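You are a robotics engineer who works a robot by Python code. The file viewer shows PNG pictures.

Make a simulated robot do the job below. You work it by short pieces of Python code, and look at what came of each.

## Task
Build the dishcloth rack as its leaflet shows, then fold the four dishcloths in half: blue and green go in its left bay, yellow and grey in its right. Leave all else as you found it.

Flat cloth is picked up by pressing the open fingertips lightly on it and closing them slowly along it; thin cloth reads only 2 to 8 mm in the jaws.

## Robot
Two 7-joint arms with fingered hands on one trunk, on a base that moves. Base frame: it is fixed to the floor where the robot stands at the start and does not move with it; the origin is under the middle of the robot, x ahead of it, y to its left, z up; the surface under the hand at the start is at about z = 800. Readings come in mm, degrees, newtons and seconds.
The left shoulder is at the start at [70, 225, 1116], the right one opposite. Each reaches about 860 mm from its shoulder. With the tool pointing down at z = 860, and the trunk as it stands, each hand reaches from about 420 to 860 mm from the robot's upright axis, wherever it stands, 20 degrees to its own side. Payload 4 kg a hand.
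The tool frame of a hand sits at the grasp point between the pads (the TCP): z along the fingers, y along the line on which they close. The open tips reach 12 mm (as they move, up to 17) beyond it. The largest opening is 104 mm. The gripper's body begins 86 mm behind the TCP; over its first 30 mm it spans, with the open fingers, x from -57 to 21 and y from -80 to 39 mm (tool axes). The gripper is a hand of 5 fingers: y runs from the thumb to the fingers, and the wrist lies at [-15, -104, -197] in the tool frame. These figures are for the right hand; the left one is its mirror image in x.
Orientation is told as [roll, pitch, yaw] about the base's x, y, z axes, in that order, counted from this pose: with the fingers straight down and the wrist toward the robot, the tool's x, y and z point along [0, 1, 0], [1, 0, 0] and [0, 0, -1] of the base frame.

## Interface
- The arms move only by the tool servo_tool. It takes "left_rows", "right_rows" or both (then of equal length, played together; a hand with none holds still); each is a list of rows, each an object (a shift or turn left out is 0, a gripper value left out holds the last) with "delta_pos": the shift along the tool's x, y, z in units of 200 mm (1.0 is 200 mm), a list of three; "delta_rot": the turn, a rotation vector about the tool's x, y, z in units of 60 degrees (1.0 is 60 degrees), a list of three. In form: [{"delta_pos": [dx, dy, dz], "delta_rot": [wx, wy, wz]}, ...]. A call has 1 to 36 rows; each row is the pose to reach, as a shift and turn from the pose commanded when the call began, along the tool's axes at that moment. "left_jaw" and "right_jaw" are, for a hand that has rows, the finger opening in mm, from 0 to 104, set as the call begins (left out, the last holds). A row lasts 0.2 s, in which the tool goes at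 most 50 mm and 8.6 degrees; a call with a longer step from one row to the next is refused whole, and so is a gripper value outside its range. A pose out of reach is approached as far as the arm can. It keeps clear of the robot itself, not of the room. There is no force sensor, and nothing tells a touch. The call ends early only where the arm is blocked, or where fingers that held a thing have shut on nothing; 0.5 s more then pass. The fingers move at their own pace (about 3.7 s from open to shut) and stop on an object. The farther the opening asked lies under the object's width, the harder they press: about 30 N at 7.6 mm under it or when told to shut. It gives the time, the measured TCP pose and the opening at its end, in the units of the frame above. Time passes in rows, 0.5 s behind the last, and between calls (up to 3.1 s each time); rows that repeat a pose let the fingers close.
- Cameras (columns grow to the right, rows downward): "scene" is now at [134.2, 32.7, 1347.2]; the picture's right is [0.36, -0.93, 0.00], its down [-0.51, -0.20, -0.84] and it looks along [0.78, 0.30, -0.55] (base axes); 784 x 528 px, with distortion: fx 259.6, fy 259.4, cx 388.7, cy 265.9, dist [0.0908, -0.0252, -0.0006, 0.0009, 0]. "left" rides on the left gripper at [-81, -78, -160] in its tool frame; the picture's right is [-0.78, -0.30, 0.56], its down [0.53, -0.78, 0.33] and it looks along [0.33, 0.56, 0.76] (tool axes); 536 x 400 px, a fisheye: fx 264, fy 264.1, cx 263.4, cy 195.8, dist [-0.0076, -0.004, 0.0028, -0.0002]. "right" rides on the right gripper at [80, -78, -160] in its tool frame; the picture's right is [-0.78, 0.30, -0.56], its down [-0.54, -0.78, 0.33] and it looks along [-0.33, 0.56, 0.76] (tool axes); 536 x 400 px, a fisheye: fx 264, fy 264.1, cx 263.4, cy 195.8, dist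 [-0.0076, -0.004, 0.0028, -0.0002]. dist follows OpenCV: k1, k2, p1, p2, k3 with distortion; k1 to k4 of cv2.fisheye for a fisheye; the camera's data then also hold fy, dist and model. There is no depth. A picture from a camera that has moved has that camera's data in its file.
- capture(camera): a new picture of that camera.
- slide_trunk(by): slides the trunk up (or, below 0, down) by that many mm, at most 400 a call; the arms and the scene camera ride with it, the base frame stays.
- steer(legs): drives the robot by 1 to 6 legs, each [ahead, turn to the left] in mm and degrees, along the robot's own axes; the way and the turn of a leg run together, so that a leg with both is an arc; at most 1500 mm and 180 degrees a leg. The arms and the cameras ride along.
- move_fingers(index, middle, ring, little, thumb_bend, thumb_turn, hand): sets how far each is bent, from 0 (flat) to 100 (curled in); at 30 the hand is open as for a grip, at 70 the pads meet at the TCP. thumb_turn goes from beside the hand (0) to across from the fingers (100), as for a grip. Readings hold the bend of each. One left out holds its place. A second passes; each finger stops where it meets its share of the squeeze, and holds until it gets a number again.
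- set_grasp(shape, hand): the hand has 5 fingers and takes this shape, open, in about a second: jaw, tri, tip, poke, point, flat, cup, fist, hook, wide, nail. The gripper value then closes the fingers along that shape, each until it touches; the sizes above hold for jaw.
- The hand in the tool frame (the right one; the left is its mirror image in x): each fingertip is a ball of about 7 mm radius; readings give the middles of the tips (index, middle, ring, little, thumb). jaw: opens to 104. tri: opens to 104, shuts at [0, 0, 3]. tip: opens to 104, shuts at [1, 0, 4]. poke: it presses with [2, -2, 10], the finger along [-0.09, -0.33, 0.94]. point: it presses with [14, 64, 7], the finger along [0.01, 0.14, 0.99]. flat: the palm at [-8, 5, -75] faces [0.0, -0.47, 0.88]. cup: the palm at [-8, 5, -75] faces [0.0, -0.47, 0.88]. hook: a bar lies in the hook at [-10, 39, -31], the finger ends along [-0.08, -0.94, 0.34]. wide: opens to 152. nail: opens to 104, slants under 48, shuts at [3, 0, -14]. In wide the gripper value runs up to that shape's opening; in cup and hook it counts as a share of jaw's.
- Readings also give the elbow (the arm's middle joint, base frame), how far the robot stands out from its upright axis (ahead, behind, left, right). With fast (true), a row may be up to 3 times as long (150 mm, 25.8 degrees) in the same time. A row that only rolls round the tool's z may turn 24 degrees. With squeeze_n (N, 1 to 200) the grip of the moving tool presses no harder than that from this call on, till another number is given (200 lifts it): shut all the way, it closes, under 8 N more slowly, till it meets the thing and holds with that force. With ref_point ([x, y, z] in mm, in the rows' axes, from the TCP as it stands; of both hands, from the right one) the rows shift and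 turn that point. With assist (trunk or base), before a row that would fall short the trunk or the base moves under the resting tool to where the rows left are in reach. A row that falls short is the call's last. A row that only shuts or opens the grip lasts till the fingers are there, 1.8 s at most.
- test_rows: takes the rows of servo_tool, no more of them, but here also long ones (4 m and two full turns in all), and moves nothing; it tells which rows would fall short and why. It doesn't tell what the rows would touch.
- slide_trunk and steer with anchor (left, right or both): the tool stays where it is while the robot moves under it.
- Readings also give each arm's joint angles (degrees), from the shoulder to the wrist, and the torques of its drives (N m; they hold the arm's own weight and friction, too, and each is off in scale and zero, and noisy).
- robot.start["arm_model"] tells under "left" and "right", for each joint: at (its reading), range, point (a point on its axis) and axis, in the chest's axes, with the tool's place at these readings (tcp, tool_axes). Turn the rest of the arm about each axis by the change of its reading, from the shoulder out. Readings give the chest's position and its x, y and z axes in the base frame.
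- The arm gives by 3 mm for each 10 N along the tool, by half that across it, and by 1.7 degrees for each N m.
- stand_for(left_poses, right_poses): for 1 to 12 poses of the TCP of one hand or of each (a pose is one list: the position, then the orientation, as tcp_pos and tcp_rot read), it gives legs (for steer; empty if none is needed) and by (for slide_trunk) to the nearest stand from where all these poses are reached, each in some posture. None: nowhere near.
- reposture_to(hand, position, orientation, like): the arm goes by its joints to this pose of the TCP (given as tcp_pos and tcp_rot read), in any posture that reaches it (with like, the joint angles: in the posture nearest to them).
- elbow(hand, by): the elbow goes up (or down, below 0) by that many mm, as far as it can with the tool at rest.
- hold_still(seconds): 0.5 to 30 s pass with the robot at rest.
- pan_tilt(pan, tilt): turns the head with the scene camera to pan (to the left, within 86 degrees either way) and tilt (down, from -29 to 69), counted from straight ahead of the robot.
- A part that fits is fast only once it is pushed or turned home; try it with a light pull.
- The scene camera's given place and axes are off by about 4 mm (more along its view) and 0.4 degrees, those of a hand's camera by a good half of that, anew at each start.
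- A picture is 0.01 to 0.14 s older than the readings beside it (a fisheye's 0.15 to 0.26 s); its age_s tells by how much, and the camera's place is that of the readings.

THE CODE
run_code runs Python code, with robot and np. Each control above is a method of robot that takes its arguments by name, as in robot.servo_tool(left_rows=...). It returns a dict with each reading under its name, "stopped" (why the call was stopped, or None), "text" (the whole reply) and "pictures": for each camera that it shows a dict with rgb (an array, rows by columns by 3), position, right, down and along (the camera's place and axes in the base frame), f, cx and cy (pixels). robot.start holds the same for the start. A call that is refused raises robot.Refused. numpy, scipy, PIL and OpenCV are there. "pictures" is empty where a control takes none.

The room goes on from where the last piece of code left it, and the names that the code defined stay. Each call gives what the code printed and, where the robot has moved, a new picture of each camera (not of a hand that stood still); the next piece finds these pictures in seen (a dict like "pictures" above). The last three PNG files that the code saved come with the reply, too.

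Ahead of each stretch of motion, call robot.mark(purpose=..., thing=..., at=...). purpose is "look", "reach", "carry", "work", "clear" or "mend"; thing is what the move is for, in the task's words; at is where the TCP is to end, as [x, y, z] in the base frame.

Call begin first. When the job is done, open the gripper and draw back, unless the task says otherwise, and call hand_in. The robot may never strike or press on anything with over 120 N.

Request:
begin()

```text
The code runs in /workdir/runs/start0.
t: 0.0
left_tcp_pos: [388.8, 486.9, 973.1]
left_tcp_rot: [0.0, 0.1, -0.1]
left_grip_width: 103.7
left_shape: jaw
left_bend: [30.0, 30.0, 30.0, 30.0, 30.0, 97.0]
left_fingertips: [[-5.9, 58.0, 2.9], [11.5, 59.1, 4.3], [27.7, 60.3, 0.1], [42.6, 57.3, -19.2], [0.3, -58.5, 1.7]]
left_joint angles: [-7.5, 58.0, 46.4, 120.2, 69.3, -98.7, 5.4]
left_joint torques: [5.41, 12.31, 4.49, 1.52, 0.09, 0.63, -0.24]
left_elbow: [63.0, 513.0, 954.0]
right_tcp_pos: [546.5, 18.2, 984.8]
right_tcp_rot: [0.0, 0.0, 0.0]
right_grip_width: 103.7
right_shape: jaw
right_bend: [30.0, 30.0, 30.0, 30.0, 30.0, 97.0]
right_fingertips: [[5.9, 58.4, 3.5], [-11.4, 58.9, 3.7], [-28.3, 59.6, -0.4], [-42.6, 56.8, -19.8], [0.3, -58.7, 2.2]]
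right_joint angles: [85.2, 14.9, -72.9, 100.3, -129.2, 99.7, -104.3]
right_joint torques: [16.37, -0.12, 7.44, 0.03, -0.84, -0.25, 0.09]
right_elbow: [393.0, -291.0, 1095.0]
trunk travel left (down, up): [-611.0, 329.0]
robot x, y, heading: [0.7, -2.6, -0.1]
stands out: [620.0, 270.0, 580.0, 350.0]
chest position: [0.2, 0.2, 1116.3]
chest axes: [[1.0, 0.0, -0.0002], [0.0, 1.0, -0.0002], [0.0002, 0.0002, 1.0]]
head pan, tilt: [21.2, 33.2]
at 0 s; pictures: scene, right, left
```

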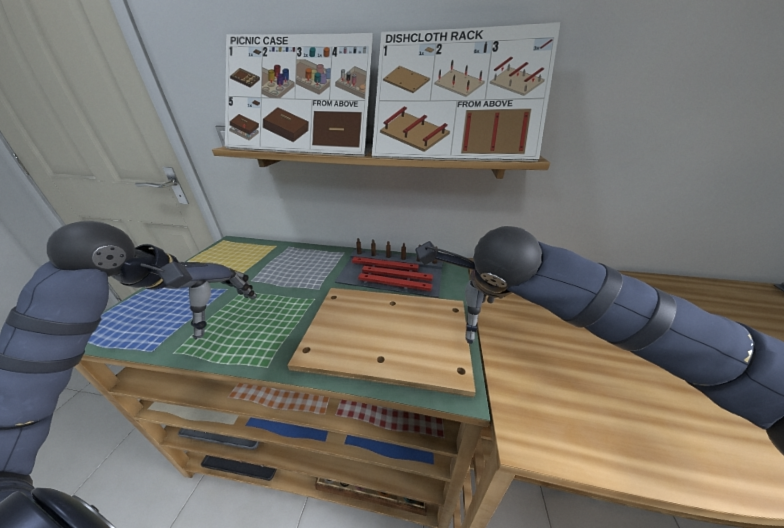

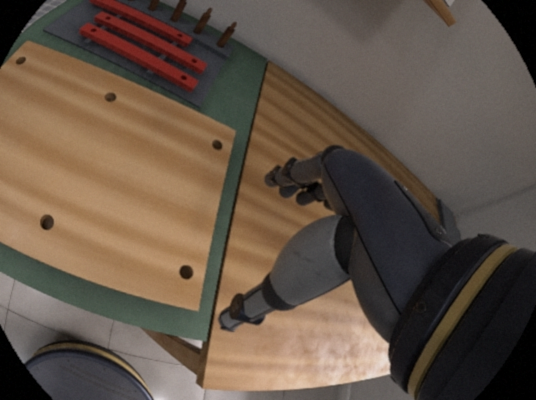

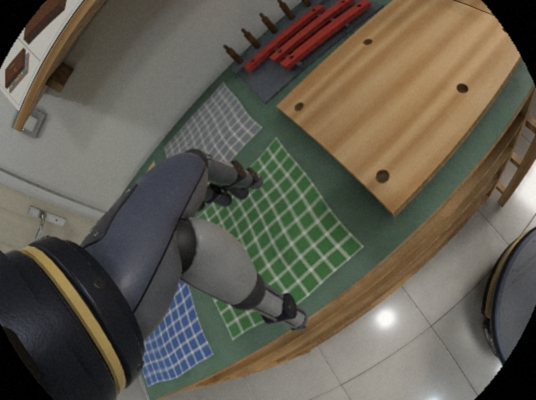

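```python
from PIL import Image
import cv2, os
s=robot.start
print(s.keys())
for k,v in s['pictures'].items():
    print(k,{a:(b if a!='rgb' else b.shape) for a,b in v.items()})
print(s['arm_model'])
im=s['pictures']['scene']['rgb']
def crop(im,x0,y0,x1,y1,sc,name):
    c=Image.fromarray(im[y0:y1,x0:x1]).resize(((x1-x0)*sc,(y1-y0)*sc),Image.LANCZOS); c.save(name)
crop(im,370,15,570,170,6,'a.png')
crop(im,280,220,500,420,5,'b.png')
print(os.listdir('.'))
```

```text
dict_keys(['stopped', 'text', 't', 'left_tcp_pos', 'left_tcp_rot', 'left_grip_width', 'left_shape', 'left_bend', 'left_fingertips', 'left_joint angles', 'left_joint torques', 'left_elbow', 'right_tcp_pos', 'right_tcp_rot', 'right_grip_width', 'right_shape', 'right_bend', 'right_fingertips', 'right_joint angles', 'right_joint torques', 'right_elbow', 'trunk travel left (down, up)', 'robot x, y, heading', 'stands out', 'chest position', 'chest axes', 'head pan, tilt', 'pictures', 'arm_model'])
scene {'position': array([ 134.2,   32.7, 1347.2]), 'right': array([ 3.608e-01, -9.326e-01,  1.000e-04]), 'down': array([-0.5111, -0.1979, -0.8364]), 'along': array([ 0.7801,  0.3018, -0.5481]), 'f': 259.6, 'cx': 388.7, 'cy': 265.9, 'fy': 259.4, 'dist': array([ 0.0908, -0.0252, -0.0006,  0.0009,  0.    ]), 'model': 'radial', 'age_s': 0.081, 'rgb': (528, 784, 3)}
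right {'position': array([ 469.2,   99.3, 1144.9]), 'right': array([ 0.2965, -0.7765,  0.5559]), 'down': array([-0.7773, -0.5344, -0.3318]), 'along': array([ 0.5547, -0.3338, -0.7621]), 'f': 264.0, 'cx': 263.4, 'cy': 195.8, 'fy': 264.1, 'dist': array([-0.0076, -0.004 ,  0.0028, -0.0002]), 'model': 'fisheye', 'age_s': 0.197, 'rgb': (400, 536, 3)}
left {'position': array([ 311.2,  406.3, 1132.5]), 'right': array([-0.2986, -0.7751, -0.5569]), 'down': array([-0.7765,  0.5365, -0.3304]), 'along': array([ 0.5549,  0.3338, -0.762 ]), 'f': 264.0, 'cx': 263.4, 'cy': 195.8, 'fy': 264.1, 'dist': array([-0.0076, -0.004 ,  0.0028, -0.0002]), 'model': 'fisheye', 'age_s': 0.2, 'rgb': (400, 536, 3)}
{'left': {'at': [-7.48, 58.04, 46.4, 120.16, 69.34, -98.75, 5.43], 'range': [[-66.0, 170.0], [-23.0, 147.0], [-147.0, 147.0], [2.0, 144.0], [-164.0, 164.0], [-115.0, 115.0], [-172.0, 172.0]], 'point': [[69.8, 154.8, 0.1], [69.8, 224.8, 0.1], [63.0, 308.8, -51.8], [62.4, 512.5, -162.6], [137.8, 521.5, -95.8], [284.3, 501.5, 54.5], [317.3, 501.5, 10.5]], 'axis': [[0.0, -1.0, -0.0002], [0.9915, 0.0, -0.1301], [0.0689, -0.8485, 0.5247], [0.6419, -0.365, -0.6744], [-0.6949, 0.095, -0.7128], [-0.0769, -0.9954, -0.0577], [-0.601, 0.0002, 0.7992]], 'slides': [False, False, False, False, False, False, False], 'tcp': [388.5, 486.5, -142.9], 'tool_axes': [[0.0013, 1.0, 0.0007], [1.0, -0.0013, -0.001], [-0.001, 0.0007, -1.0]]}, 'right': {'at': [85.24, 14.89, -72.94, 100.28, -129.24, 99.74, -104.34], 'range': [[-66.0, 170.0], [-23.0, 147.0], [-147.0, 147.0], [2.0, 144.0], [-164.0, 164.0], [-115.0, 115.0], [-172.0, 172.0]], 'point': [[69.8, -155.2, 0.0], [69.8, -225.2, 0.0], [165.2, -250.7, -7.9], [393.0, -291.5, -20.9], [422.2, -198.6, 6.4], [441.8, 2.7, 65.9], [474.9, 2.7, 22.0]], 'axis': [[0.0, -1.0, -0.0002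], [-0.0828, 0.0002, -0.9966], [0.9631, -0.2569, -0.0801], [0.004, -0.2837, 0.9589], [0.0929, 0.9549, 0.2821], [-0.7737, 0.2476, -0.5831], [0.6019, 0.0003, -0.7986]], 'slides': [False, False, False, False, False, False, False], 'tcp': [546.2, 17.8, -131.3], 'tool_axes': [[-0.0002, 1.0, 0.0001], [1.0, 0.0002, 0.0001], [0.0001, 0.0001, -1.0]]}}
['now.json', '.link', '.new', 'a.png', '.mark', '.shown', 'printed.txt', 'pics', 'b.png']
at 0 s; pictures: a.png, b.png
```

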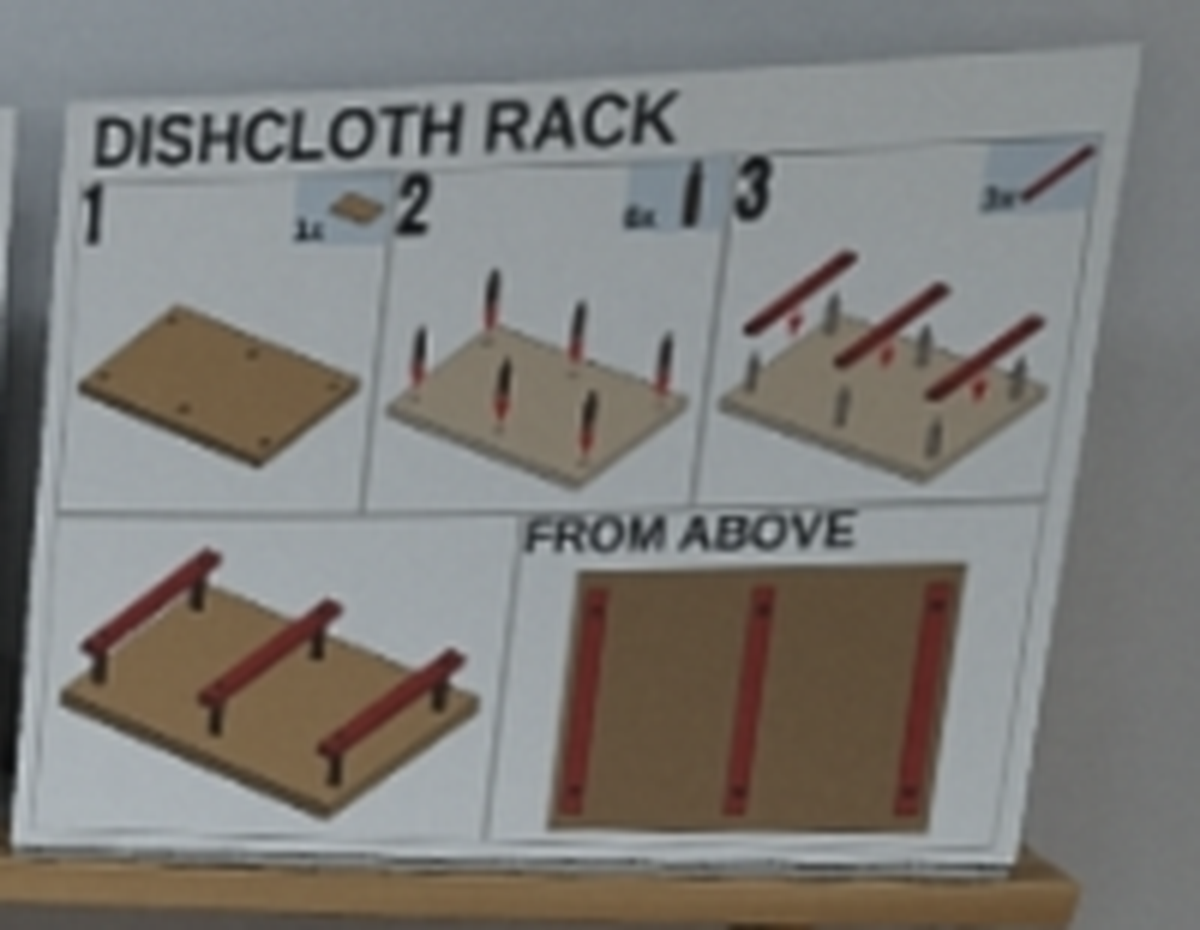

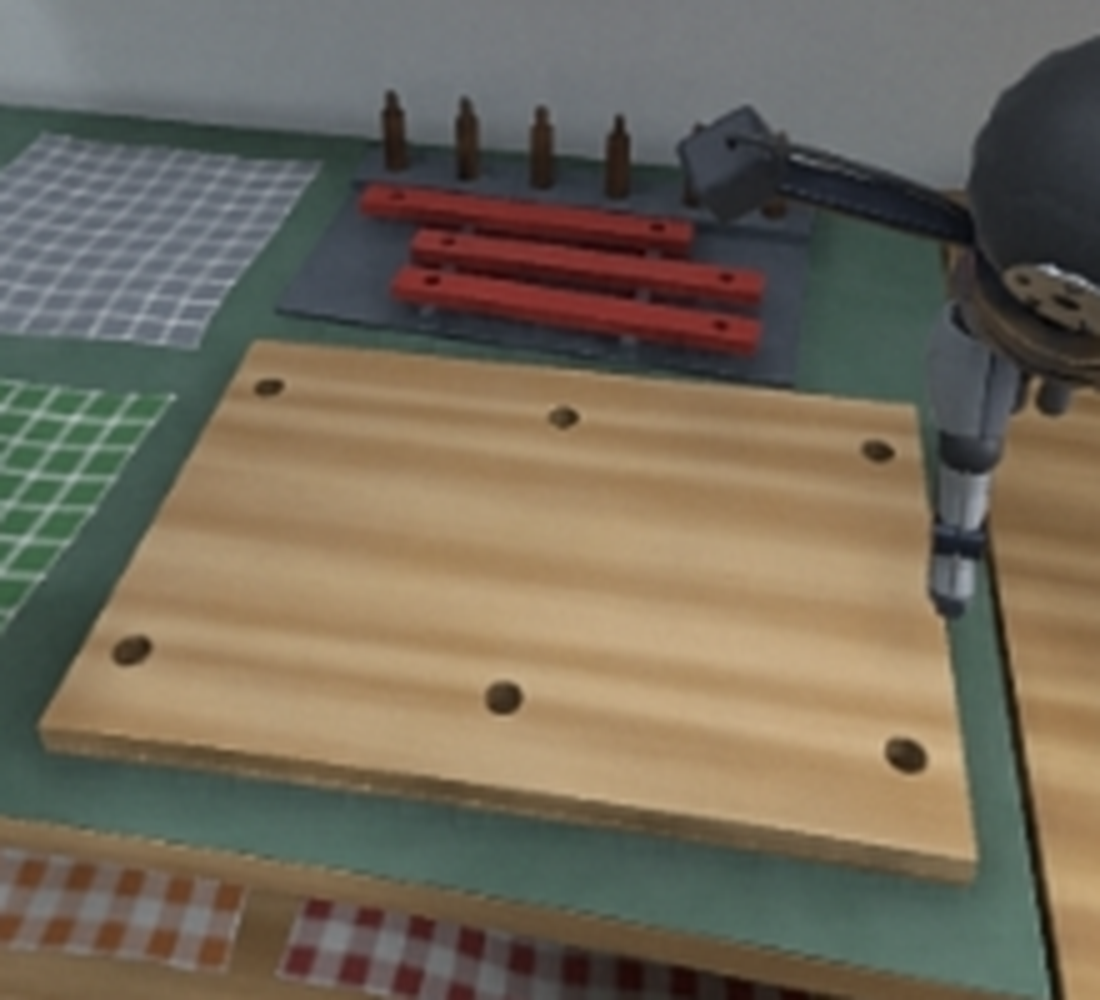

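```python
from scipy.spatial.transform import Rotation as Rot
from scipy.optimize import least_squares
np.set_printoptions(precision=2,suppress=True,linewidth=160)
def camR(c): 
    M=np.array([c['right'],c['down'],c['along']],float).T
    u,_,vt=np.linalg.svd(M); return u@vt
def Kof(c): return np.array([[c['f'],0,c['cx']],[0,c['fy'],c['cy']],[0,0,1.]])
def ray(c,uv):
    p=np.array(uv,float).reshape(-1,1,2)
    if c['model']=='fisheye':
        q=p.reshape(-1,2); x=(q[:,0]-c['cx'])/c['f']; y=(q[:,1]-c['cy'])/c['fy']
        td=np.hypot(x,y); k=c['dist']; t=td.copy()
        for _ in range(20):
            t=td/(1+k[0]*t**2+k[1]*t**4+k[2]*t**6+k[3]*t**8)
        sc=np.sin(t)/np.maximum(td,1e-9)
        d=np.stack([x*sc,y*sc,np.cos(t)],1)
    else:
        n=cv2.undistortPointsIter(p,Kof(c),np.array(c['dist'],float),None,None,(cv2.TERM_CRITERIA_COUNT|cv2.TERM_CRITERIA_EPS,100,1e-9)).reshape(-1,2)
        d=np.c_[n,np.ones(len(n))]; d/=np.linalg.norm(d,axis=1)[:,None]
    d=d@camR(c).T
    return d[0] if np.ndim(uv)==1 else d
def proj(c,P):
    P_=np.array(P,float).reshape(-1,3); q=(P_-c['position'])@camR(c)
    k=c['dist']
    if c['model']=='fisheye':
        r=np.hypot(q[:,0],q[:,1]); t=np.arctan2(r,q[:,2])
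        td=t*(1+k[0]*t**2+k[1]*t**4+k[2]*t**6+k[3]*t**8)
        x=q[:,0]*td/np.maximum(r,1e-9); y=q[:,1]*td/np.maximum(r,1e-9)
    else:
        a=q[:,0]/q[:,2]; b=q[:,1]/q[:,2]; r2=a*a+b*b
        g=1+k[0]*r2+k[1]*r2**2+k[4]*r2**3
        x=a*g+2*k[2]*a*b+k[3]*(r2+2*a*a); y=b*g+k[2]*(r2+2*b*b)+2*k[3]*a*b
    o=np.stack([x*c['f']+c['cx'],y*c['fy']+c['cy']],1)
    return o[0] if np.ndim(P)==1 else o
def onz(c,uv,z):
    d=ray(c,uv); t=(z-c['position'][2])/d[...,2]
    return c['position']+d*(t[...,None] if np.ndim(t) else t)
def tri(obs):
    A=np.zeros((3,3)); b=np.zeros(3)
    for c,uv in obs:
        d=ray(c,uv); M=np.eye(3)-np.outer(d,d); A+=M; b+=M@c['position']
    P=np.linalg.solve(A,b)
    r=least_squares(lambda P:np.concatenate([proj(c,P)-uv for c,uv in obs]),P)
    return r.x,r.fun
from PIL import ImageDraw
def gcrop(c,x0,y0,x1,y1,sc,name,pts=None,step=10,gain=1.0):
    im=c['rgb'] if isinstance(c,dict) else c
    M=np.array([[1/sc,0,x0],[0,1/sc,y0]],float)
    o=cv2.warpAffine(im,M,(int((x1-x0)*sc),int((y1-y0)*sc)),flags=cv2.INTER_CUBIC|cv2.WARP_INVERSE_MAP)
    o=np.clip(o*float(gain),0,255).astype(np.uint8)
    I=Image.fromarray(o); d=ImageDraw.Draw(I)
    if step:
        for x in range(int(np.ceil(x0/step)*step),int(x1),step):
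            d.line([((x-x0)*sc,0),((x-x0)*sc,8)],fill=(255,255,0)); d.text(((x-x0)*sc+2,8),str(x),fill=(255,255,0))
        for y in range(int(np.ceil(y0/step)*step),int(y1),step):
            d.line([(0,(y-y0)*sc),(8,(y-y0)*sc)],fill=(255,255,0)); d.text((10,(y-y0)*sc-5),str(y),fill=(255,255,0))
    if pts is not None:
        for p in np.array(pts).reshape(-1,2):
            x,y=(p[0]-x0)*sc,(p[1]-y0)*sc
            d.line([(x-4,y),(x+4,y)],fill=(0,255,255)); d.line([(x,y-4),(x,y+4)],fill=(0,255,255))
    if name: I.save(name)
    return I
def top(c,z,xr,yr,sc,name=None,step=50,pts=None,gain=1.0):
    # top view: up = +x, left = +y
    H=int((xr[1]-xr[0])*sc); W=int((yr[1]-yr[0])*sc)
    X=xr[1]-np.arange(H)/sc; Y=yr[1]-np.arange(W)/sc
    XX,YY=np.meshgrid(X,Y,indexing='ij')
    uv=proj(c,np.stack([XX.ravel(),YY.ravel(),np.full(XX.size,z)],1)).reshape(H,W,2).astype(np.float32)
    o=cv2.remap(c['rgb'],uv[...,0],uv[...,1],cv2.INTER_CUBIC)
    o=np.clip(o*float(gain),0,255).astype(np.uint8)
    if name is None and not step: return o
    I=Image.fromarray(o); d=ImageDraw.Draw(I)
    if step:
        for x in range(int(np.ceil(xr[0]/step)*step),int(xr[1]),step):
            r=(xr[1]-x)*sc; d.line([(0,r),(10,r)],fill=(255,255,0)); d.text((12,r-5),str(x),fill=(255,255,0))
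            for y in range(int(np.ceil(yr[0]/step)*step),int(yr[1]),step):
                q=(yr[1]-y)*sc; d.line([(q-2,r),(q+2,r)],fill=(255,0,255)); d.line([(q,r-2),(q,r+2)],fill=(255,0,255))
        for y in range(int(np.ceil(yr[0]/step)*step),int(yr[1]),step):
            q=(yr[1]-y)*sc; d.line([(q,0),(q,10)],fill=(255,255,0)); d.text((q+2,12),str(y),fill=(255,255,0))
    if pts is not None:
        for p in np.array(pts):
            x,y=(yr[1]-p[1])*sc,(xr[1]-p[0])*sc
            d.line([(x-5,y),(x+5,y)],fill=(0,255,255)); d.line([(x,y-5),(x,y+5)],fill=(0,255,255))
    if name: I.save(name)
    return I
S0=s['pictures']['scene'];R0=s['pictures']['right'];L0=s['pictures']['left']
gcrop(R0,20,0,280,130,5,'a.png',gain=1.4)
gcrop(L0,200,0,400,120,6,'b.png',gain=1.4)
gcrop(S0,325,225,455,305,10,'c.png',gain=1.4)
```

```text
at 0 s; pictures: a.png, b.png, c.png
```

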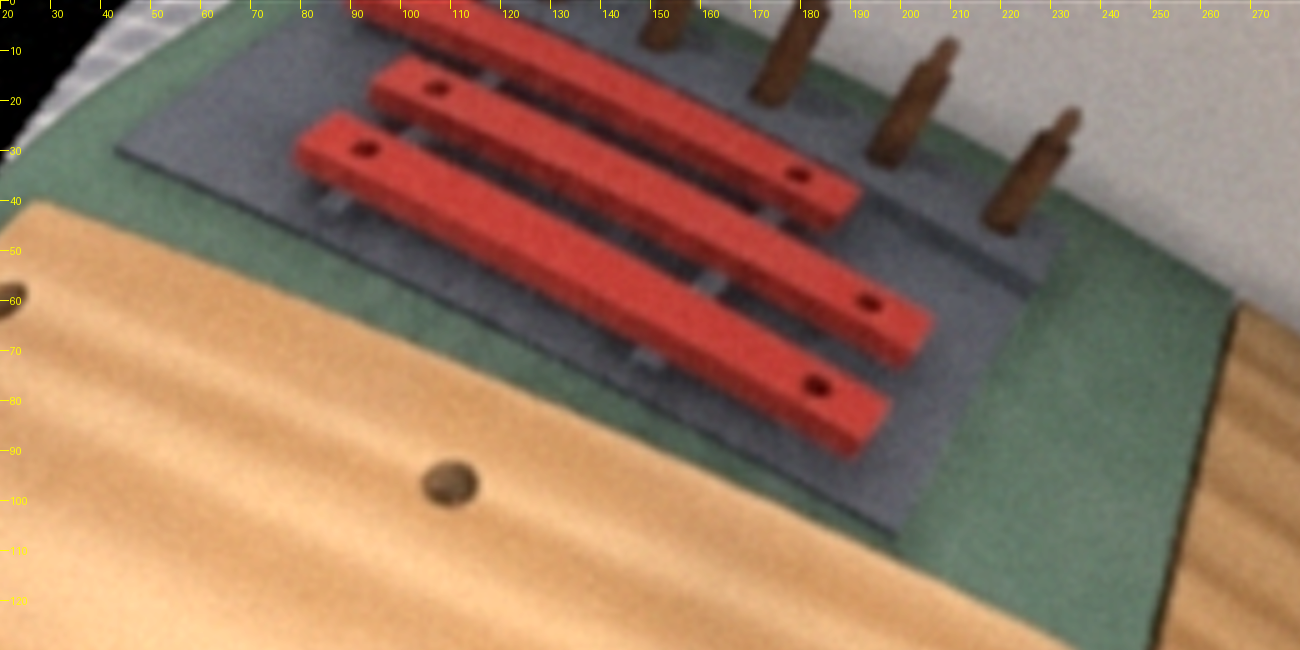

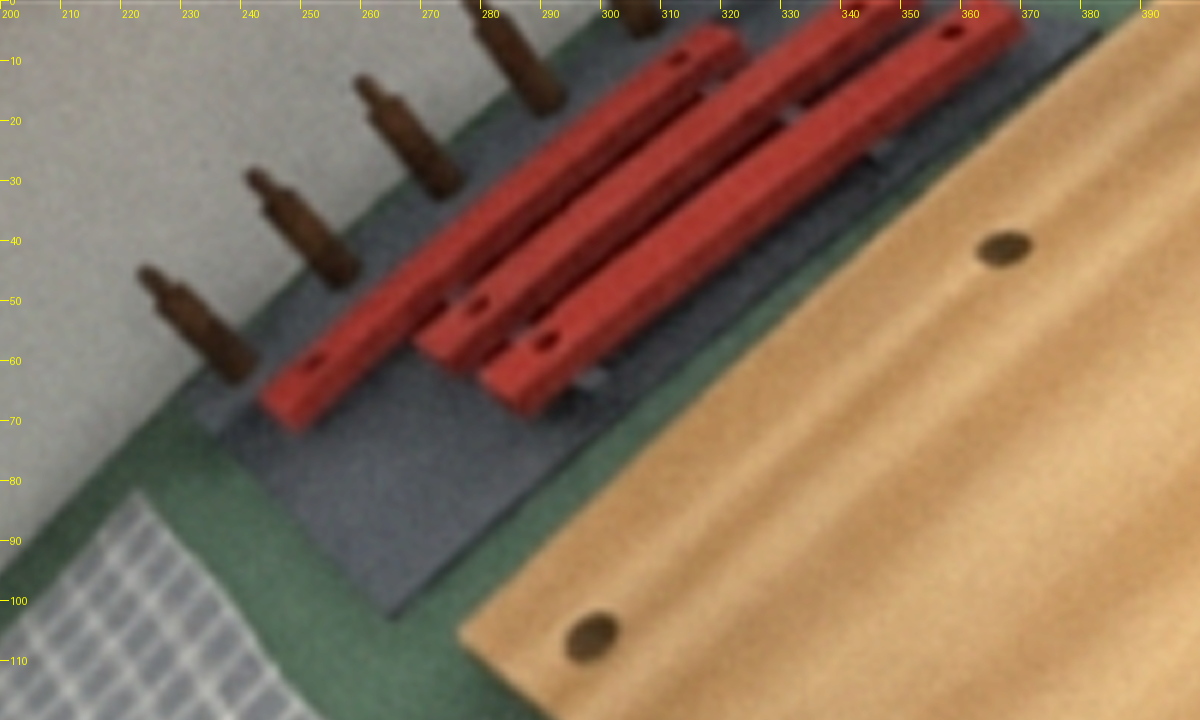

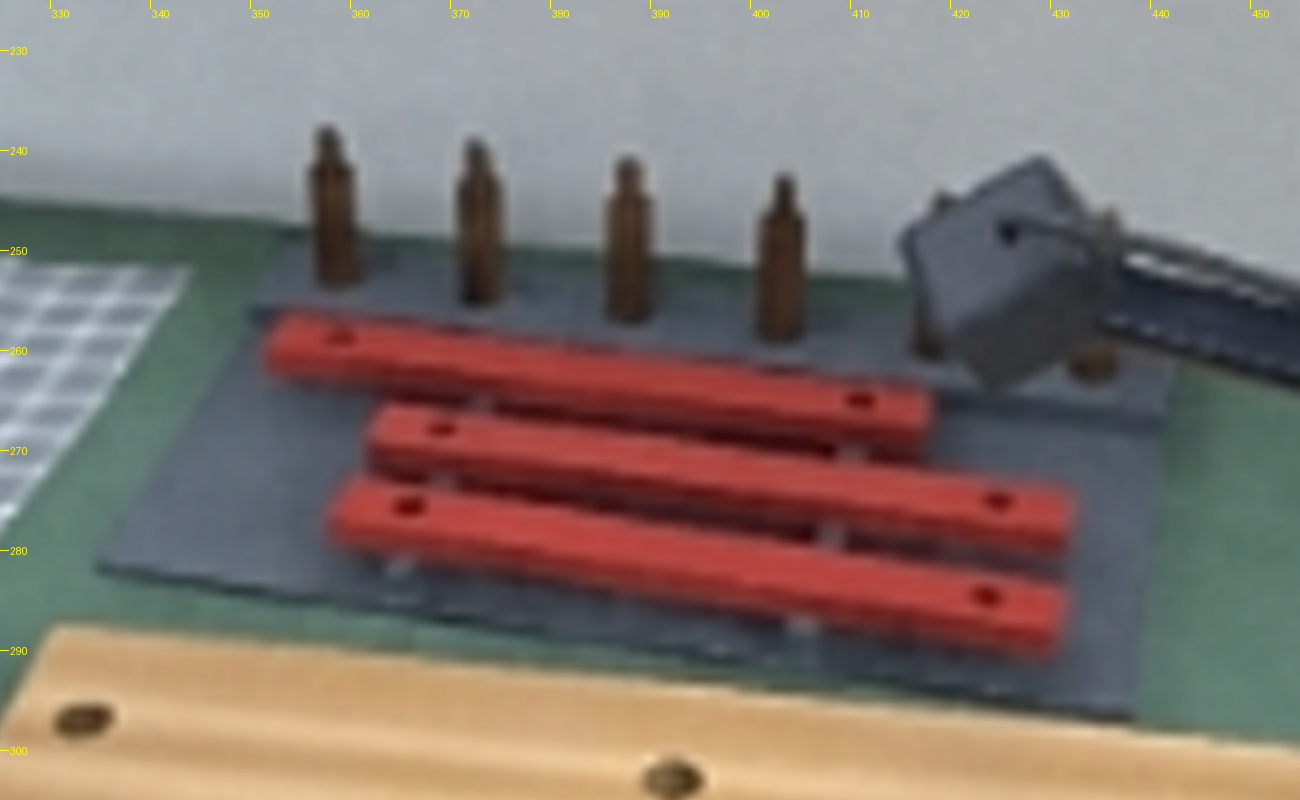

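```python
def blob(c,uv,r=9,ch=0,frac=0.5):
    im=c['rgb'][...,ch].astype(float); sc=6
    x0,y0=uv[0]-r,uv[1]-r
    M=np.array([[1/sc,0,x0],[0,1/sc,y0]],float)
    o=cv2.warpAffine(im,M,(int(2*r*sc),int(2*r*sc)),flags=cv2.INTER_CUBIC|cv2.WARP_INVERSE_MAP,borderMode=cv2.BORDER_REPLICATE)
    o=cv2.GaussianBlur(o,(0,0),2)
    hi=np.percentile(o,75); n=o.shape[0]
    cen=o[n//2-2*sc:n//2+2*sc,n//2-2*sc:n//2+2*sc]; lo=np.percentile(cen,30)
    m=(o<lo+frac*(hi-lo)).astype(np.uint8)
    cs,_=cv2.findContours(m,cv2.RETR_EXTERNAL,cv2.CHAIN_APPROX_NONE)
    cs=[k for k in cs if len(k)>10]
    k=min(cs,key=lambda k:np.linalg.norm(k.reshape(-1,2).mean(0)-n/2))
    e=cv2.fitEllipse(cv2.convexHull(k) if len(cv2.convexHull(k))>8 else k)
    mm=cv2.moments(cv2.convexHull(k))
    return np.array([x0+mm['m10']/mm['m00']/sc,y0+mm['m01']/mm['m00']/sc]),np.array(e[1])/sc,k.reshape(-1,2)/sc+[x0,y0]
H0={'FL':[(S0,(333.5,297)),(R0,(20,61)),(L0,(299,106))],
'FM':[(S0,(392,303)),(R0,(110,97)),(L0,(367,41.5))],
'FR':[(S0,(455,310)),(R0,(217,145))],
'NL':[(S0,(306,350)),(L0,(382,177))],
'NM':[(S0,(380.5,359)),(R0,(47,222)),(L0,(462,88))],
'NR':[(S0,(461,371)),(R0,(186,272))]}
obs0={}
for k,v in H0.items():
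    o=[(c,blob(c,uv,r=11 if c is not S0 else 7)[0]) for c,uv in v]
    obs0[k]=o
    P,f=tri(o); print(k,P,f)
    for c,uv in v:
        cc,ax,ct=blob(c,uv,r=11 if c is not S0 else 7)
        q=onz(c,ct,P[2]); print('    ',cc,np.linalg.norm(q[:,:2]-q[:,:2].mean(0),axis=1).mean()*2)
RH={'r1L':[(S0,(366,275.6)),(R0,(93.2,29.8)),(L0,(291,57))],
'r1R':[(S0,(423.7,284.6)),(R0,(183.5,77.2)),(L0,(358.7,5.3))],
'r2L':[(S0,(369.2,267.9)),(R0,(107.4,17.7)),(L0,(279.6,51))],
'r2R':[(S0,(424.9,275)),(R0,(194,60.5))],
'r3L':[(S0,(359,258.7)),(L0,(252.3,60.3))],
'r3R':[(S0,(411,265)),(R0,(179.6,35)),(L0,(313.2,9.6))],
'p1t':[(S0,(357.7,238)),(L0,(224.4,45.2))],
'p2t':[(S0,(372.6,239.3)),(L0,(242.4,29))],
'p3t':[(S0,(387.8,241.1)),(L0,(260.4,13.5))],
'p5t':[(S0,(419.1,244.7)),(R0,(209.8,8.6))],
'p6t':[(S0,(435.6,246.3)),(R0,(234.6,22.6))],
'p1b':[(S0,(358.8,252.3)),(L0,(240,61))],
'p2b':[(S0,(373.3,254.2)),(L0,(257.4,45))],
'p3b':[(S0,(388.1,256)),(L0,(274.5,30))],
'p4b':[(S0,(403,257.8)),(L0,(291.3,16.2)),(R0,(173.8,19))],
'p6b':[(S0,(434.3,261.5)),(R0,(220.3,44))],
'trayNL':[(S0,(334.6,281.8)),(R0,(43,30)),(L0,(265,102.7))],
'trayNR':[(S0,(438.5,296.5)),(R0,(199,107))],
'bFL':[(S0,(330.5,287.6)),(R0,(26,40)),(L0,(276.3,105.4))],
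}
for k,v in RH.items():
    P,f=tri([(c,np.array(u)) for c,u in v]); print(k,P,f)
top(S0,800,(330,1000),(-150,1100),1.1,'a.png')
```

```text
FL [652.23 421.33 822.55] [-1.22  0.06  0.4   1.12 -0.75 -0.86]
     [333.31 297.14] 16.971392227675743
     [20.38 60.43] 16.903387189478188
     [298.75 106.34] 17.18259340174568
FM [692.93 242.15 821.33] [-1.6  -0.01  0.46  1.51 -1.22 -1.  ]
     [392.36 303.14] 18.008264255268593
     [110.13  96.98] 17.54196661681196
     [367.45  41.47] 16.797357511972958
FR [750.86  60.5  803.27] [-1.13  0.55  0.71 -0.02]
     [455.17 309.93] 17.860923314255967
     [216.89 144.85] 17.995798367977073
NL [461.04 379.35 815.79] [-0.46  0.76 -0.21 -0.48]
     [305.93 349.71] 18.058442785450218
     [382.07 175.95] 18.551903038644472
NM [498.33 199.78 819.74] [-1.9  -0.05  0.74  0.99 -0.87 -0.64]
     [380.33 359.27] 17.23277907282328
     [ 46.53 222.07] 17.84239549107521
     [462.02  87.87] 17.693001552256398
NR [541.19  17.13 814.25] [-1.44  0.4   0.86  0.04]
     [460.78 370.76] 17.340870621818105
     [185.7  271.84] 18.06252926868179
r1L [783.85 372.84 828.62] [-1.38  0.29  0.38  1.36 -1.04 -1.09]
r1R [807.81 175.64 827.72] [-1.55  0.16  0.41  1.69 -1.45 -1.11]
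r2L [829.86 381.62 829.55] [-1.25  0.33  0.34  1.26 -0.98 -1.02]
r2R [860.6  185.86 831.06] [-1.58 -0.36  0.73  0.56]
r3L [883.1  444.21 821.89] [ 0.07  0.73 -0.38 -0.27]
r3R [901.   248.01 829.9 ] [-1.49  0.39  0.42  1.4  -1.15 -1.07]
p1t [936.77 472.03 878.36] [ 0.22  1.02 -0.59 -0.33]
p2t [946.26 412.56 878.06] [ 0.26  1.32 -0.74 -0.46]
p3t [954.09 352.73 878.38] [ 0.21  1.2  -0.66 -0.45]
p5t [871.51 213.4  934.64] [-0.76  0.68  0.49 -0.14]
p6t [1090.01  198.27  824.75] [-1.03 -0.69  0.38  0.71]
p1b [937.02 472.43 814.46] [ 0.11  0.81 -0.44 -0.29]
p2b [943.06 411.16 816.01] [ 0.08  0.68 -0.36 -0.26]
p3b [951.71 351.25 816.36] [ 0.06  0.57 -0.3  -0.23]
p4b [948.22 294.22 824.07] [-1.38  0.25 -0.66 -0.7   0.47  0.97]
p6b [1511.88  265.22  478.87] [-0.58  0.56  0.56 -0.18]
trayNL [741.06 473.3  805.31] [-1.28  0.2   0.43  0.99 -0.64 -0.83]
trayNR [811.7  124.22 788.98] [-1.67  0.38  0.96  0.19]
bFL [687.17 453.44 825.82] [-1.4  -0.03  0.47  1.25 -0.75 -0.92]
at 0 s; pictures: a.png
```

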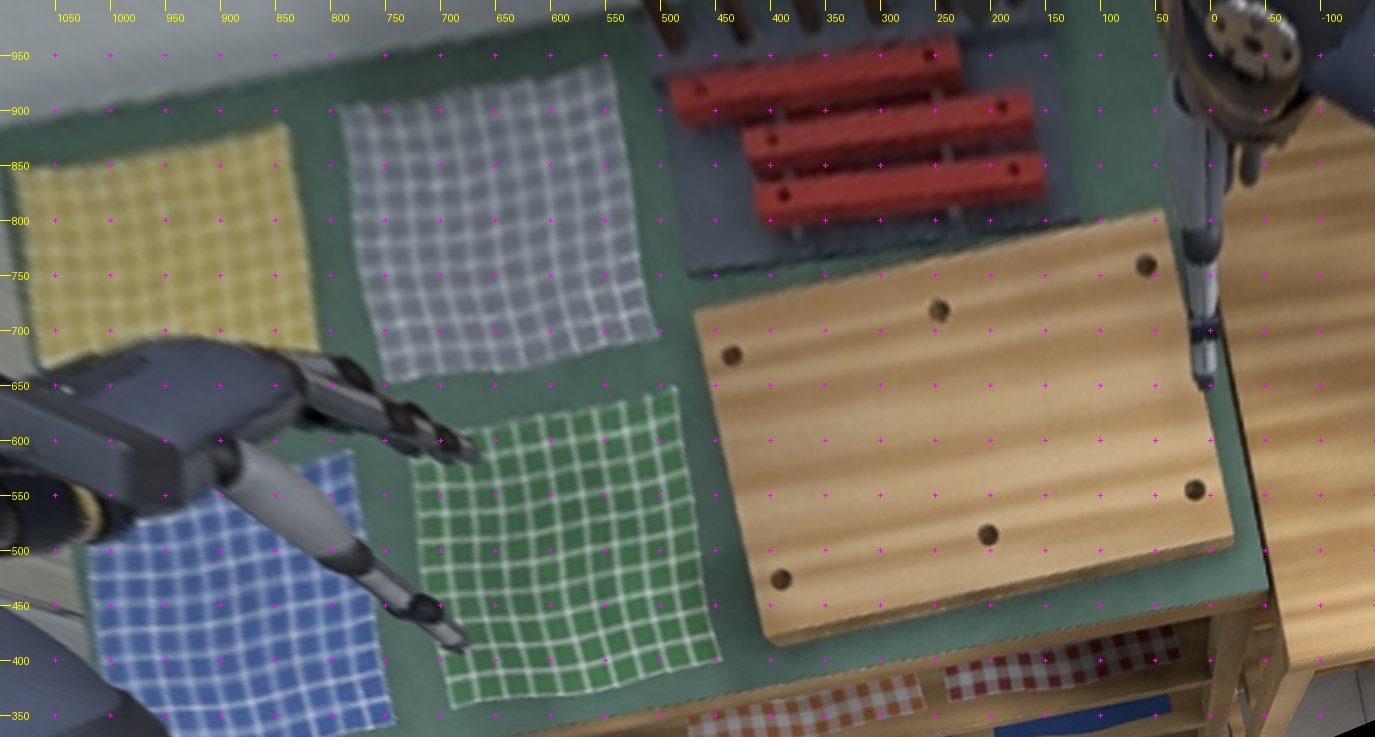

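```python
B0=np.array([[0,1,0],[1,0,0],[0,0,-1.]]).T
def R_of(rpy): return Rot.from_euler('xyz',rpy,degrees=True).as_matrix()@B0
def rpy_of(R): return Rot.from_matrix(R@B0.T).as_euler('xyz',degrees=True)
AM=s['arm_model']
def fk(hand,q,full=False):
    m=AM[hand]; R=np.eye(3); t=np.zeros(3); pts=[]; axs=[]
    for i in range(7):
        a=np.array(m['axis'][i]); a=a/np.linalg.norm(a); p=np.array(m['point'][i])
        pts.append(R@p+t); axs.append(R@a)
        th=np.radians(q[i]-m['at'][i]); K=np.array([[0,-a[2],a[1]],[a[2],0,-a[0]],[-a[1],a[0],0]])
        Ri=np.eye(3)+np.sin(th)*K+(1-np.cos(th))*K@K
        t=t+R@(p-Ri@p); R=R@Ri
    P=R@np.array(m['tcp'])+t; Rt=R@np.array(m['tool_axes']).T
    return (P,Rt,np.array(pts),np.array(axs)) if full else (P,Rt)
def Rz(d): return Rot.from_euler('z',d,degrees=True).as_matrix()
def ik(hand,P,R,stand,q0,iters=60,marg=4):
    # stand=(x,y,heading,chest z)
    Rc=Rz(stand[2]); Pl=Rc.T@(np.array(P,float)-[stand[0],stand[1],stand[3]]); Rl=Rc.T@R
    rg=np.array(AM[hand]['range']); q=np.array(q0,float); mid=rg.mean(1); half=(rg[:,1]-rg[:,0])/2
    for it in range(iters):
        p,r,pts,axs=fk(hand,q,True)
        e=np.r_[Pl-p,200*Rot.from_matrix(Rl@r.T).as_rotvec()]
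        if np.linalg.norm(e)<0.3 and it>8: break
        J=np.vstack([np.cross(axs,p-pts).T,200*axs.T])
        n=np.linalg.norm(e); e=e*min(1,80/max(n,1e-9))
        Jp=J.T@np.linalg.inv(J@J.T+100*np.eye(6))
        u=(q-mid)/half
        dq=Jp@e+(np.eye(7)-Jp@J)@(-0.15*u**5)*(1 if it<iters-10 else 0)
        q=np.clip(q+np.degrees(dq),rg[:,0]+marg,rg[:,1]-marg)
    p,r=fk(hand,q)
    err=np.linalg.norm(np.r_[Pl-p,200*Rot.from_matrix(Rl@r.T).as_rotvec()])
    return q,err,np.min(np.minimum(q-rg[:,0],rg[:,1]-q))
for c,nm in((L0,'a.png'),(R0,'b.png')):
    pts=[]
    for rad,z in((270,200),(270,300)):
        a=np.radians(np.arange(-90,90,5)); pts+=list(proj(c,np.c_[rad*np.cos(a),rad*np.sin(a),np.full(len(a),z)]))
    gcrop(c,0,0,536,400,2.2,nm,pts=pts,step=50,gain=1.3)
top(S0,800,(200,1100),(-500,1300),0.75,'c.png',step=100)
print(np.linalg.norm(np.array(AM['right']['point'][5])-AM['right']['point'][3]))
```

```text
310.59510620742236
at 0 s; pictures: a.png, b.png, c.png
```

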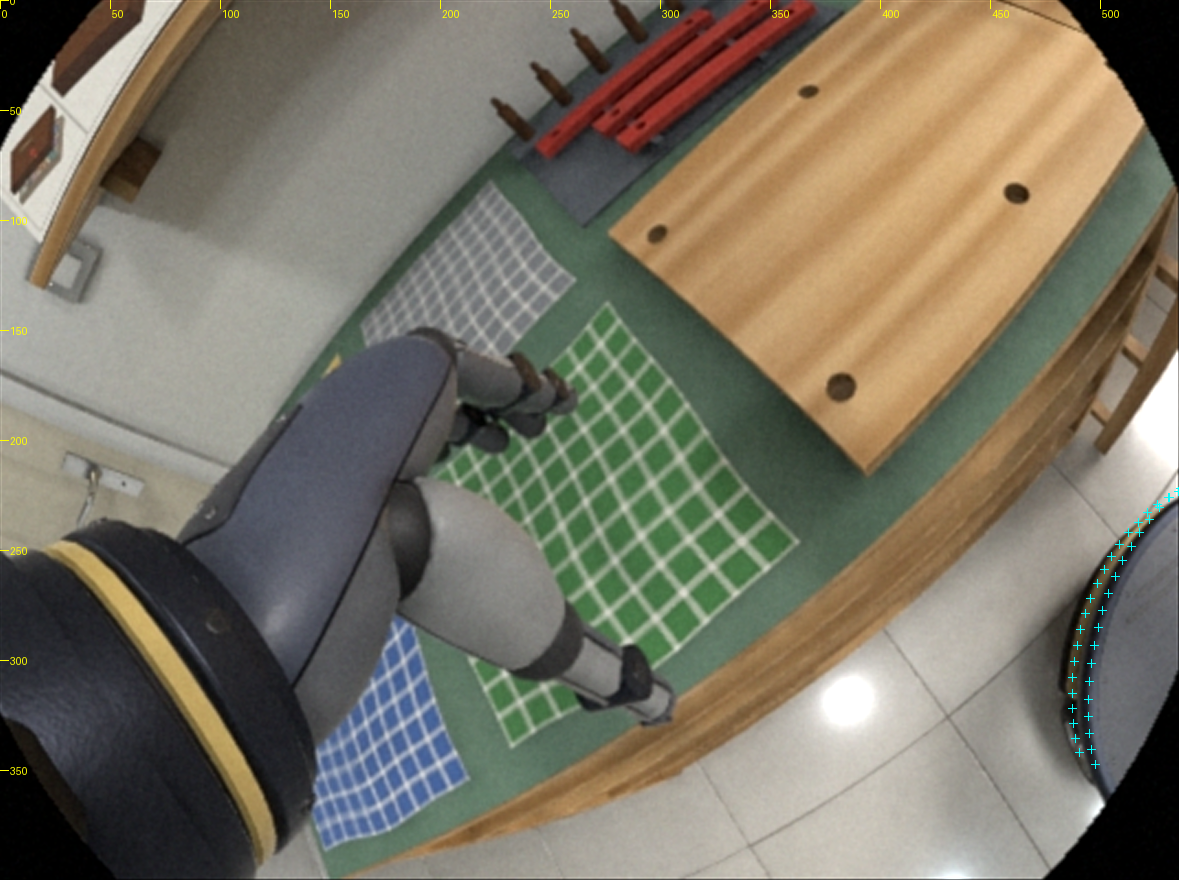

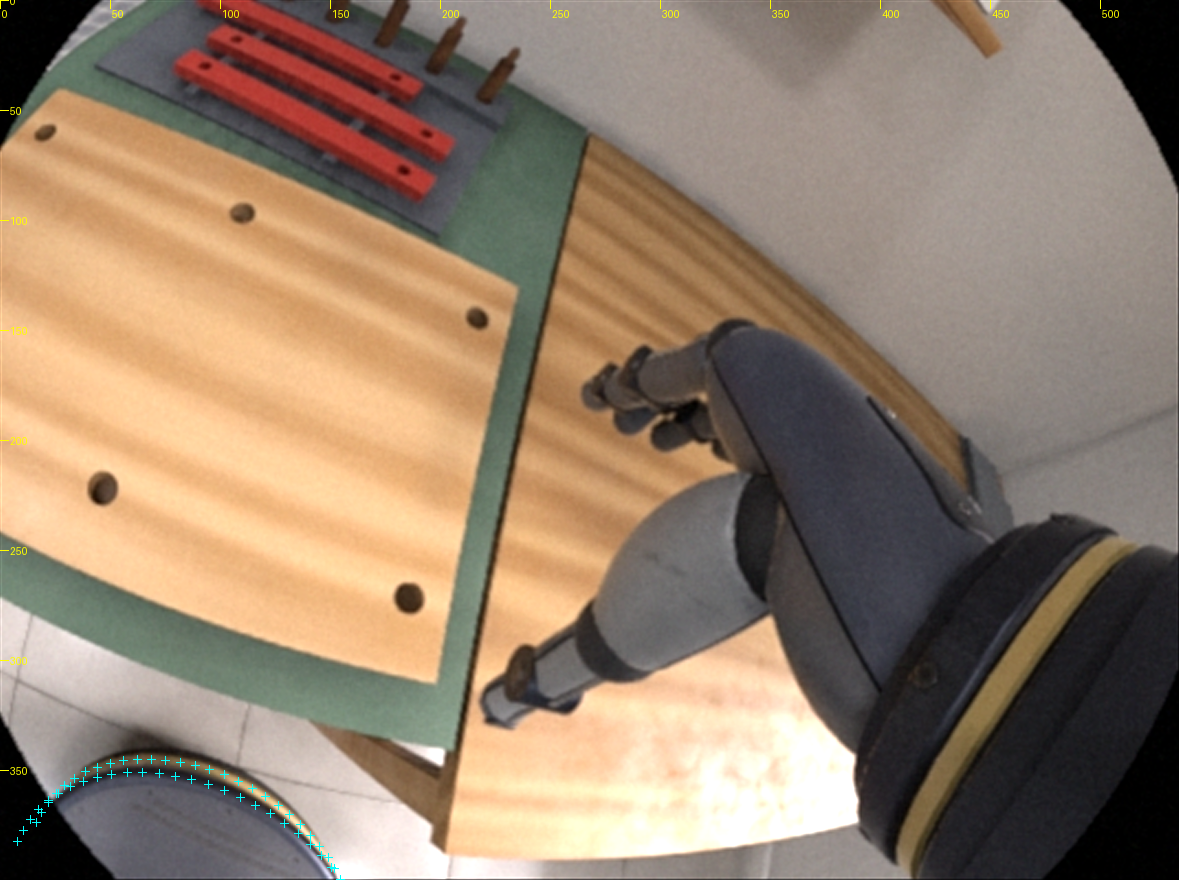

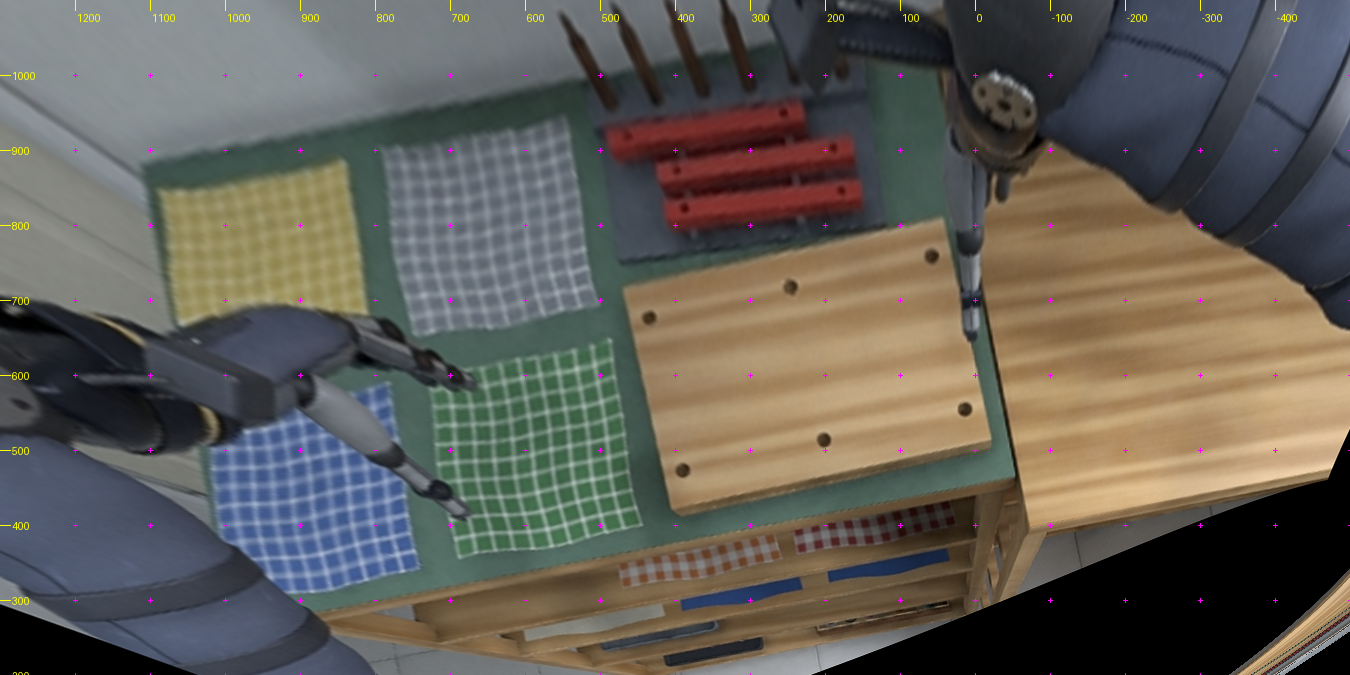

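```python
# bundle adjustment with camera mount errors
VIEWS={}   # name -> (camera name, picture, stand id)
OBS=[]     # (view, landmark, uv, sigma)
def addview(n,cam,pic,stand): VIEWS[n]=(cam,pic,stand)
MOUNT={k:np.zeros(6) for k in('scene','left','right')}
def corr(c,m,st=None):
    R=camR(c); R2=R@Rot.from_rotvec(np.radians(m[3:])).as_matrix(); p=c['position']+R@m[:3]
    d=dict(c); d['position']=p; d['right'],d['down'],d['along']=R2.T; return d
addview('S0','scene',S0,0);addview('R0','right',R0,0);addview('L0','left',L0,0)
def vn(c): return [k for k,v in VIEWS.items() if v[1] is c][0]
for k,o in obs0.items():
    for c,uv in o: OBS.append((vn(c),k,np.array(uv),0.2))
for k,o in RH.items():
    if k.endswith('b'): continue
    for c,uv in o: OBS.append((vn(c),k,np.array(uv),0.4))
def BA(extra=None,verbose=True):
    names=sorted({o[1] for o in OBS}); idx={n:i for i,n in enumerate(names)}
    X0=[]
    for n in names:
        X0.append(LM[n] if n in LM else tri([(VIEWS[o[0]][1],o[2]) for o in OBS if o[1]==n])[0])
    cams=['scene','left','right']
    def res(x):
        m={k:x[6*i:6*i+6] for i,k in enumerate(cams)}; X=x[18:].reshape(-1,3); r=[]
        for v,(cam,pic,st) in VIEWS.items():
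            oo=[o for o in OBS if o[0]==v]
            if not oo: continue
            c=corr(pic,m[cam]); r.append(((proj(c,X[[idx[o[1]] for o in oo]])-np.array([o[2] for o in oo]))/np.array([o[3] for o in oo])[:,None]).ravel())
        r.append(m['scene']/[3,3,5,.3,.3,.3]); r.append(m['left']/[2,2,3,.2,.2,.2]); r.append(m['right']/[2,2,3,.2,.2,.2])
        if extra: r.append(extra({n:X[i] for n,i in idx.items()}))
        return np.concatenate(r)
    r=least_squares(res,np.r_[np.concatenate([MOUNT[k] for k in cams]),np.array(X0).ravel()])
    for i,k in enumerate(cams): MOUNT[k]=r.x[6*i:6*i+6]
    for n,i in idx.items(): LM[n]=r.x[18+3*i:21+3*i]
    if verbose:
        print('cost',2*r.cost,len(r.fun)-len(r.x)); print(MOUNT)
        for n in names: print(n,LM[n])
LM={}
def ex(X):
    r=[]
    for g in (['FL','FM','FR','NL','NM','NR','bFL'],['r1L','r1R','r2L','r2R','r3L','r3R'],['p1t','p2t','p3t','p5t','p6t'],['trayNL','trayNR']):
        z=np.array([X[k][2] for k in g]); r+=list((z-z.mean())/0.1)
    return np.array(r)
BA(ex)
Sc,Rc_,Lc=corr(S0,MOUNT['scene']),corr(R0,MOUNT['right']),corr(L0,MOUNT['left'])
gcrop(S0,200,110,300,190,8,'a.png',gain=1.3); gcrop(L0,0,60,100,150,8,'b.png',gain=1.3)
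print('shelfL',tri([(Sc,np.array([213.,151])),(Lc,np.array([14.,128]))]))
print('shelfR',tri([(Sc,np.array([549.,167])),(Rc_,np.array([450.,24]))]))
for uv in((267,60),(240,44),(210,28)): print('back',onz(Rc_,np.array(uv),800))
for uv in((222,236),(280,242),(345,247)): print('back',onz(Sc,np.array(uv),800))
for uv in((490,421),(300,386),(90,356),(500,469),(700,508)): print('front',onz(Sc,np.array(uv),800))
```

```text
cost 20.9071898128401 58
{'scene': array([-1.99, -2.08,  2.31, -0.22, -0.09, -0.  ]), 'left': array([-0.5 ,  0.05, -1.15, -0.01, -0.12, -0.29]), 'right': array([ 0.3 ,  1.34,  2.79, -0.18,  0.08,  0.15])}
FL [655.49 422.5  819.11]
FM [695.27 241.4  819.11]
FR [734.88  60.37 819.12]
NL [460.01 379.93 819.12]
NM [499.37 198.48 819.12]
NR [539.11  17.61 819.12]
bFL [693.32 456.67 819.14]
p1t [932.18 473.81 881.48]
p2t [941.38 414.72 881.48]
p3t [950.02 355.4  881.48]
p5t [967.19 237.17 881.48]
p6t [977.01 177.77 881.48]
r1L [788.29 373.77 825.17]
r1R [810.98 174.77 825.18]
r2L [835.79 383.12 825.18]
r2R [865.34 184.83 825.18]
r3L [879.43 446.01 825.18]
r3R [907.91 248.12 825.18]
trayNL [746.13 475.83 800.61]
trayNR [797.66 121.2  800.61]
shelfL (array([ 732.82,  815.78, 1193.11]), array([-0.8 , -0.19,  0.68, -0.38]))
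shelfR (array([ 920.2 ,  -80.97, 1185.7 ]), array([-0.47, -0.61, -0.08,  0.54]))
back [1073.67   68.87  800.  ]
back [1056.36  147.55  800.  ]
back [1036.94  230.29  800.  ]
back [ 865.28 1118.7   800.  ]
back [913.72 848.22 800.  ]
back [978.21 564.14 800.  ]
front [463.63 -50.58 800.  ]
front [386.81 344.57 800.  ]
front [284.13 861.89 800.  ]
front [389.49 -69.43 800.  ]
front [ 452.31 -352.09  800.  ]
at 0 s; pictures: a.png, b.png
```

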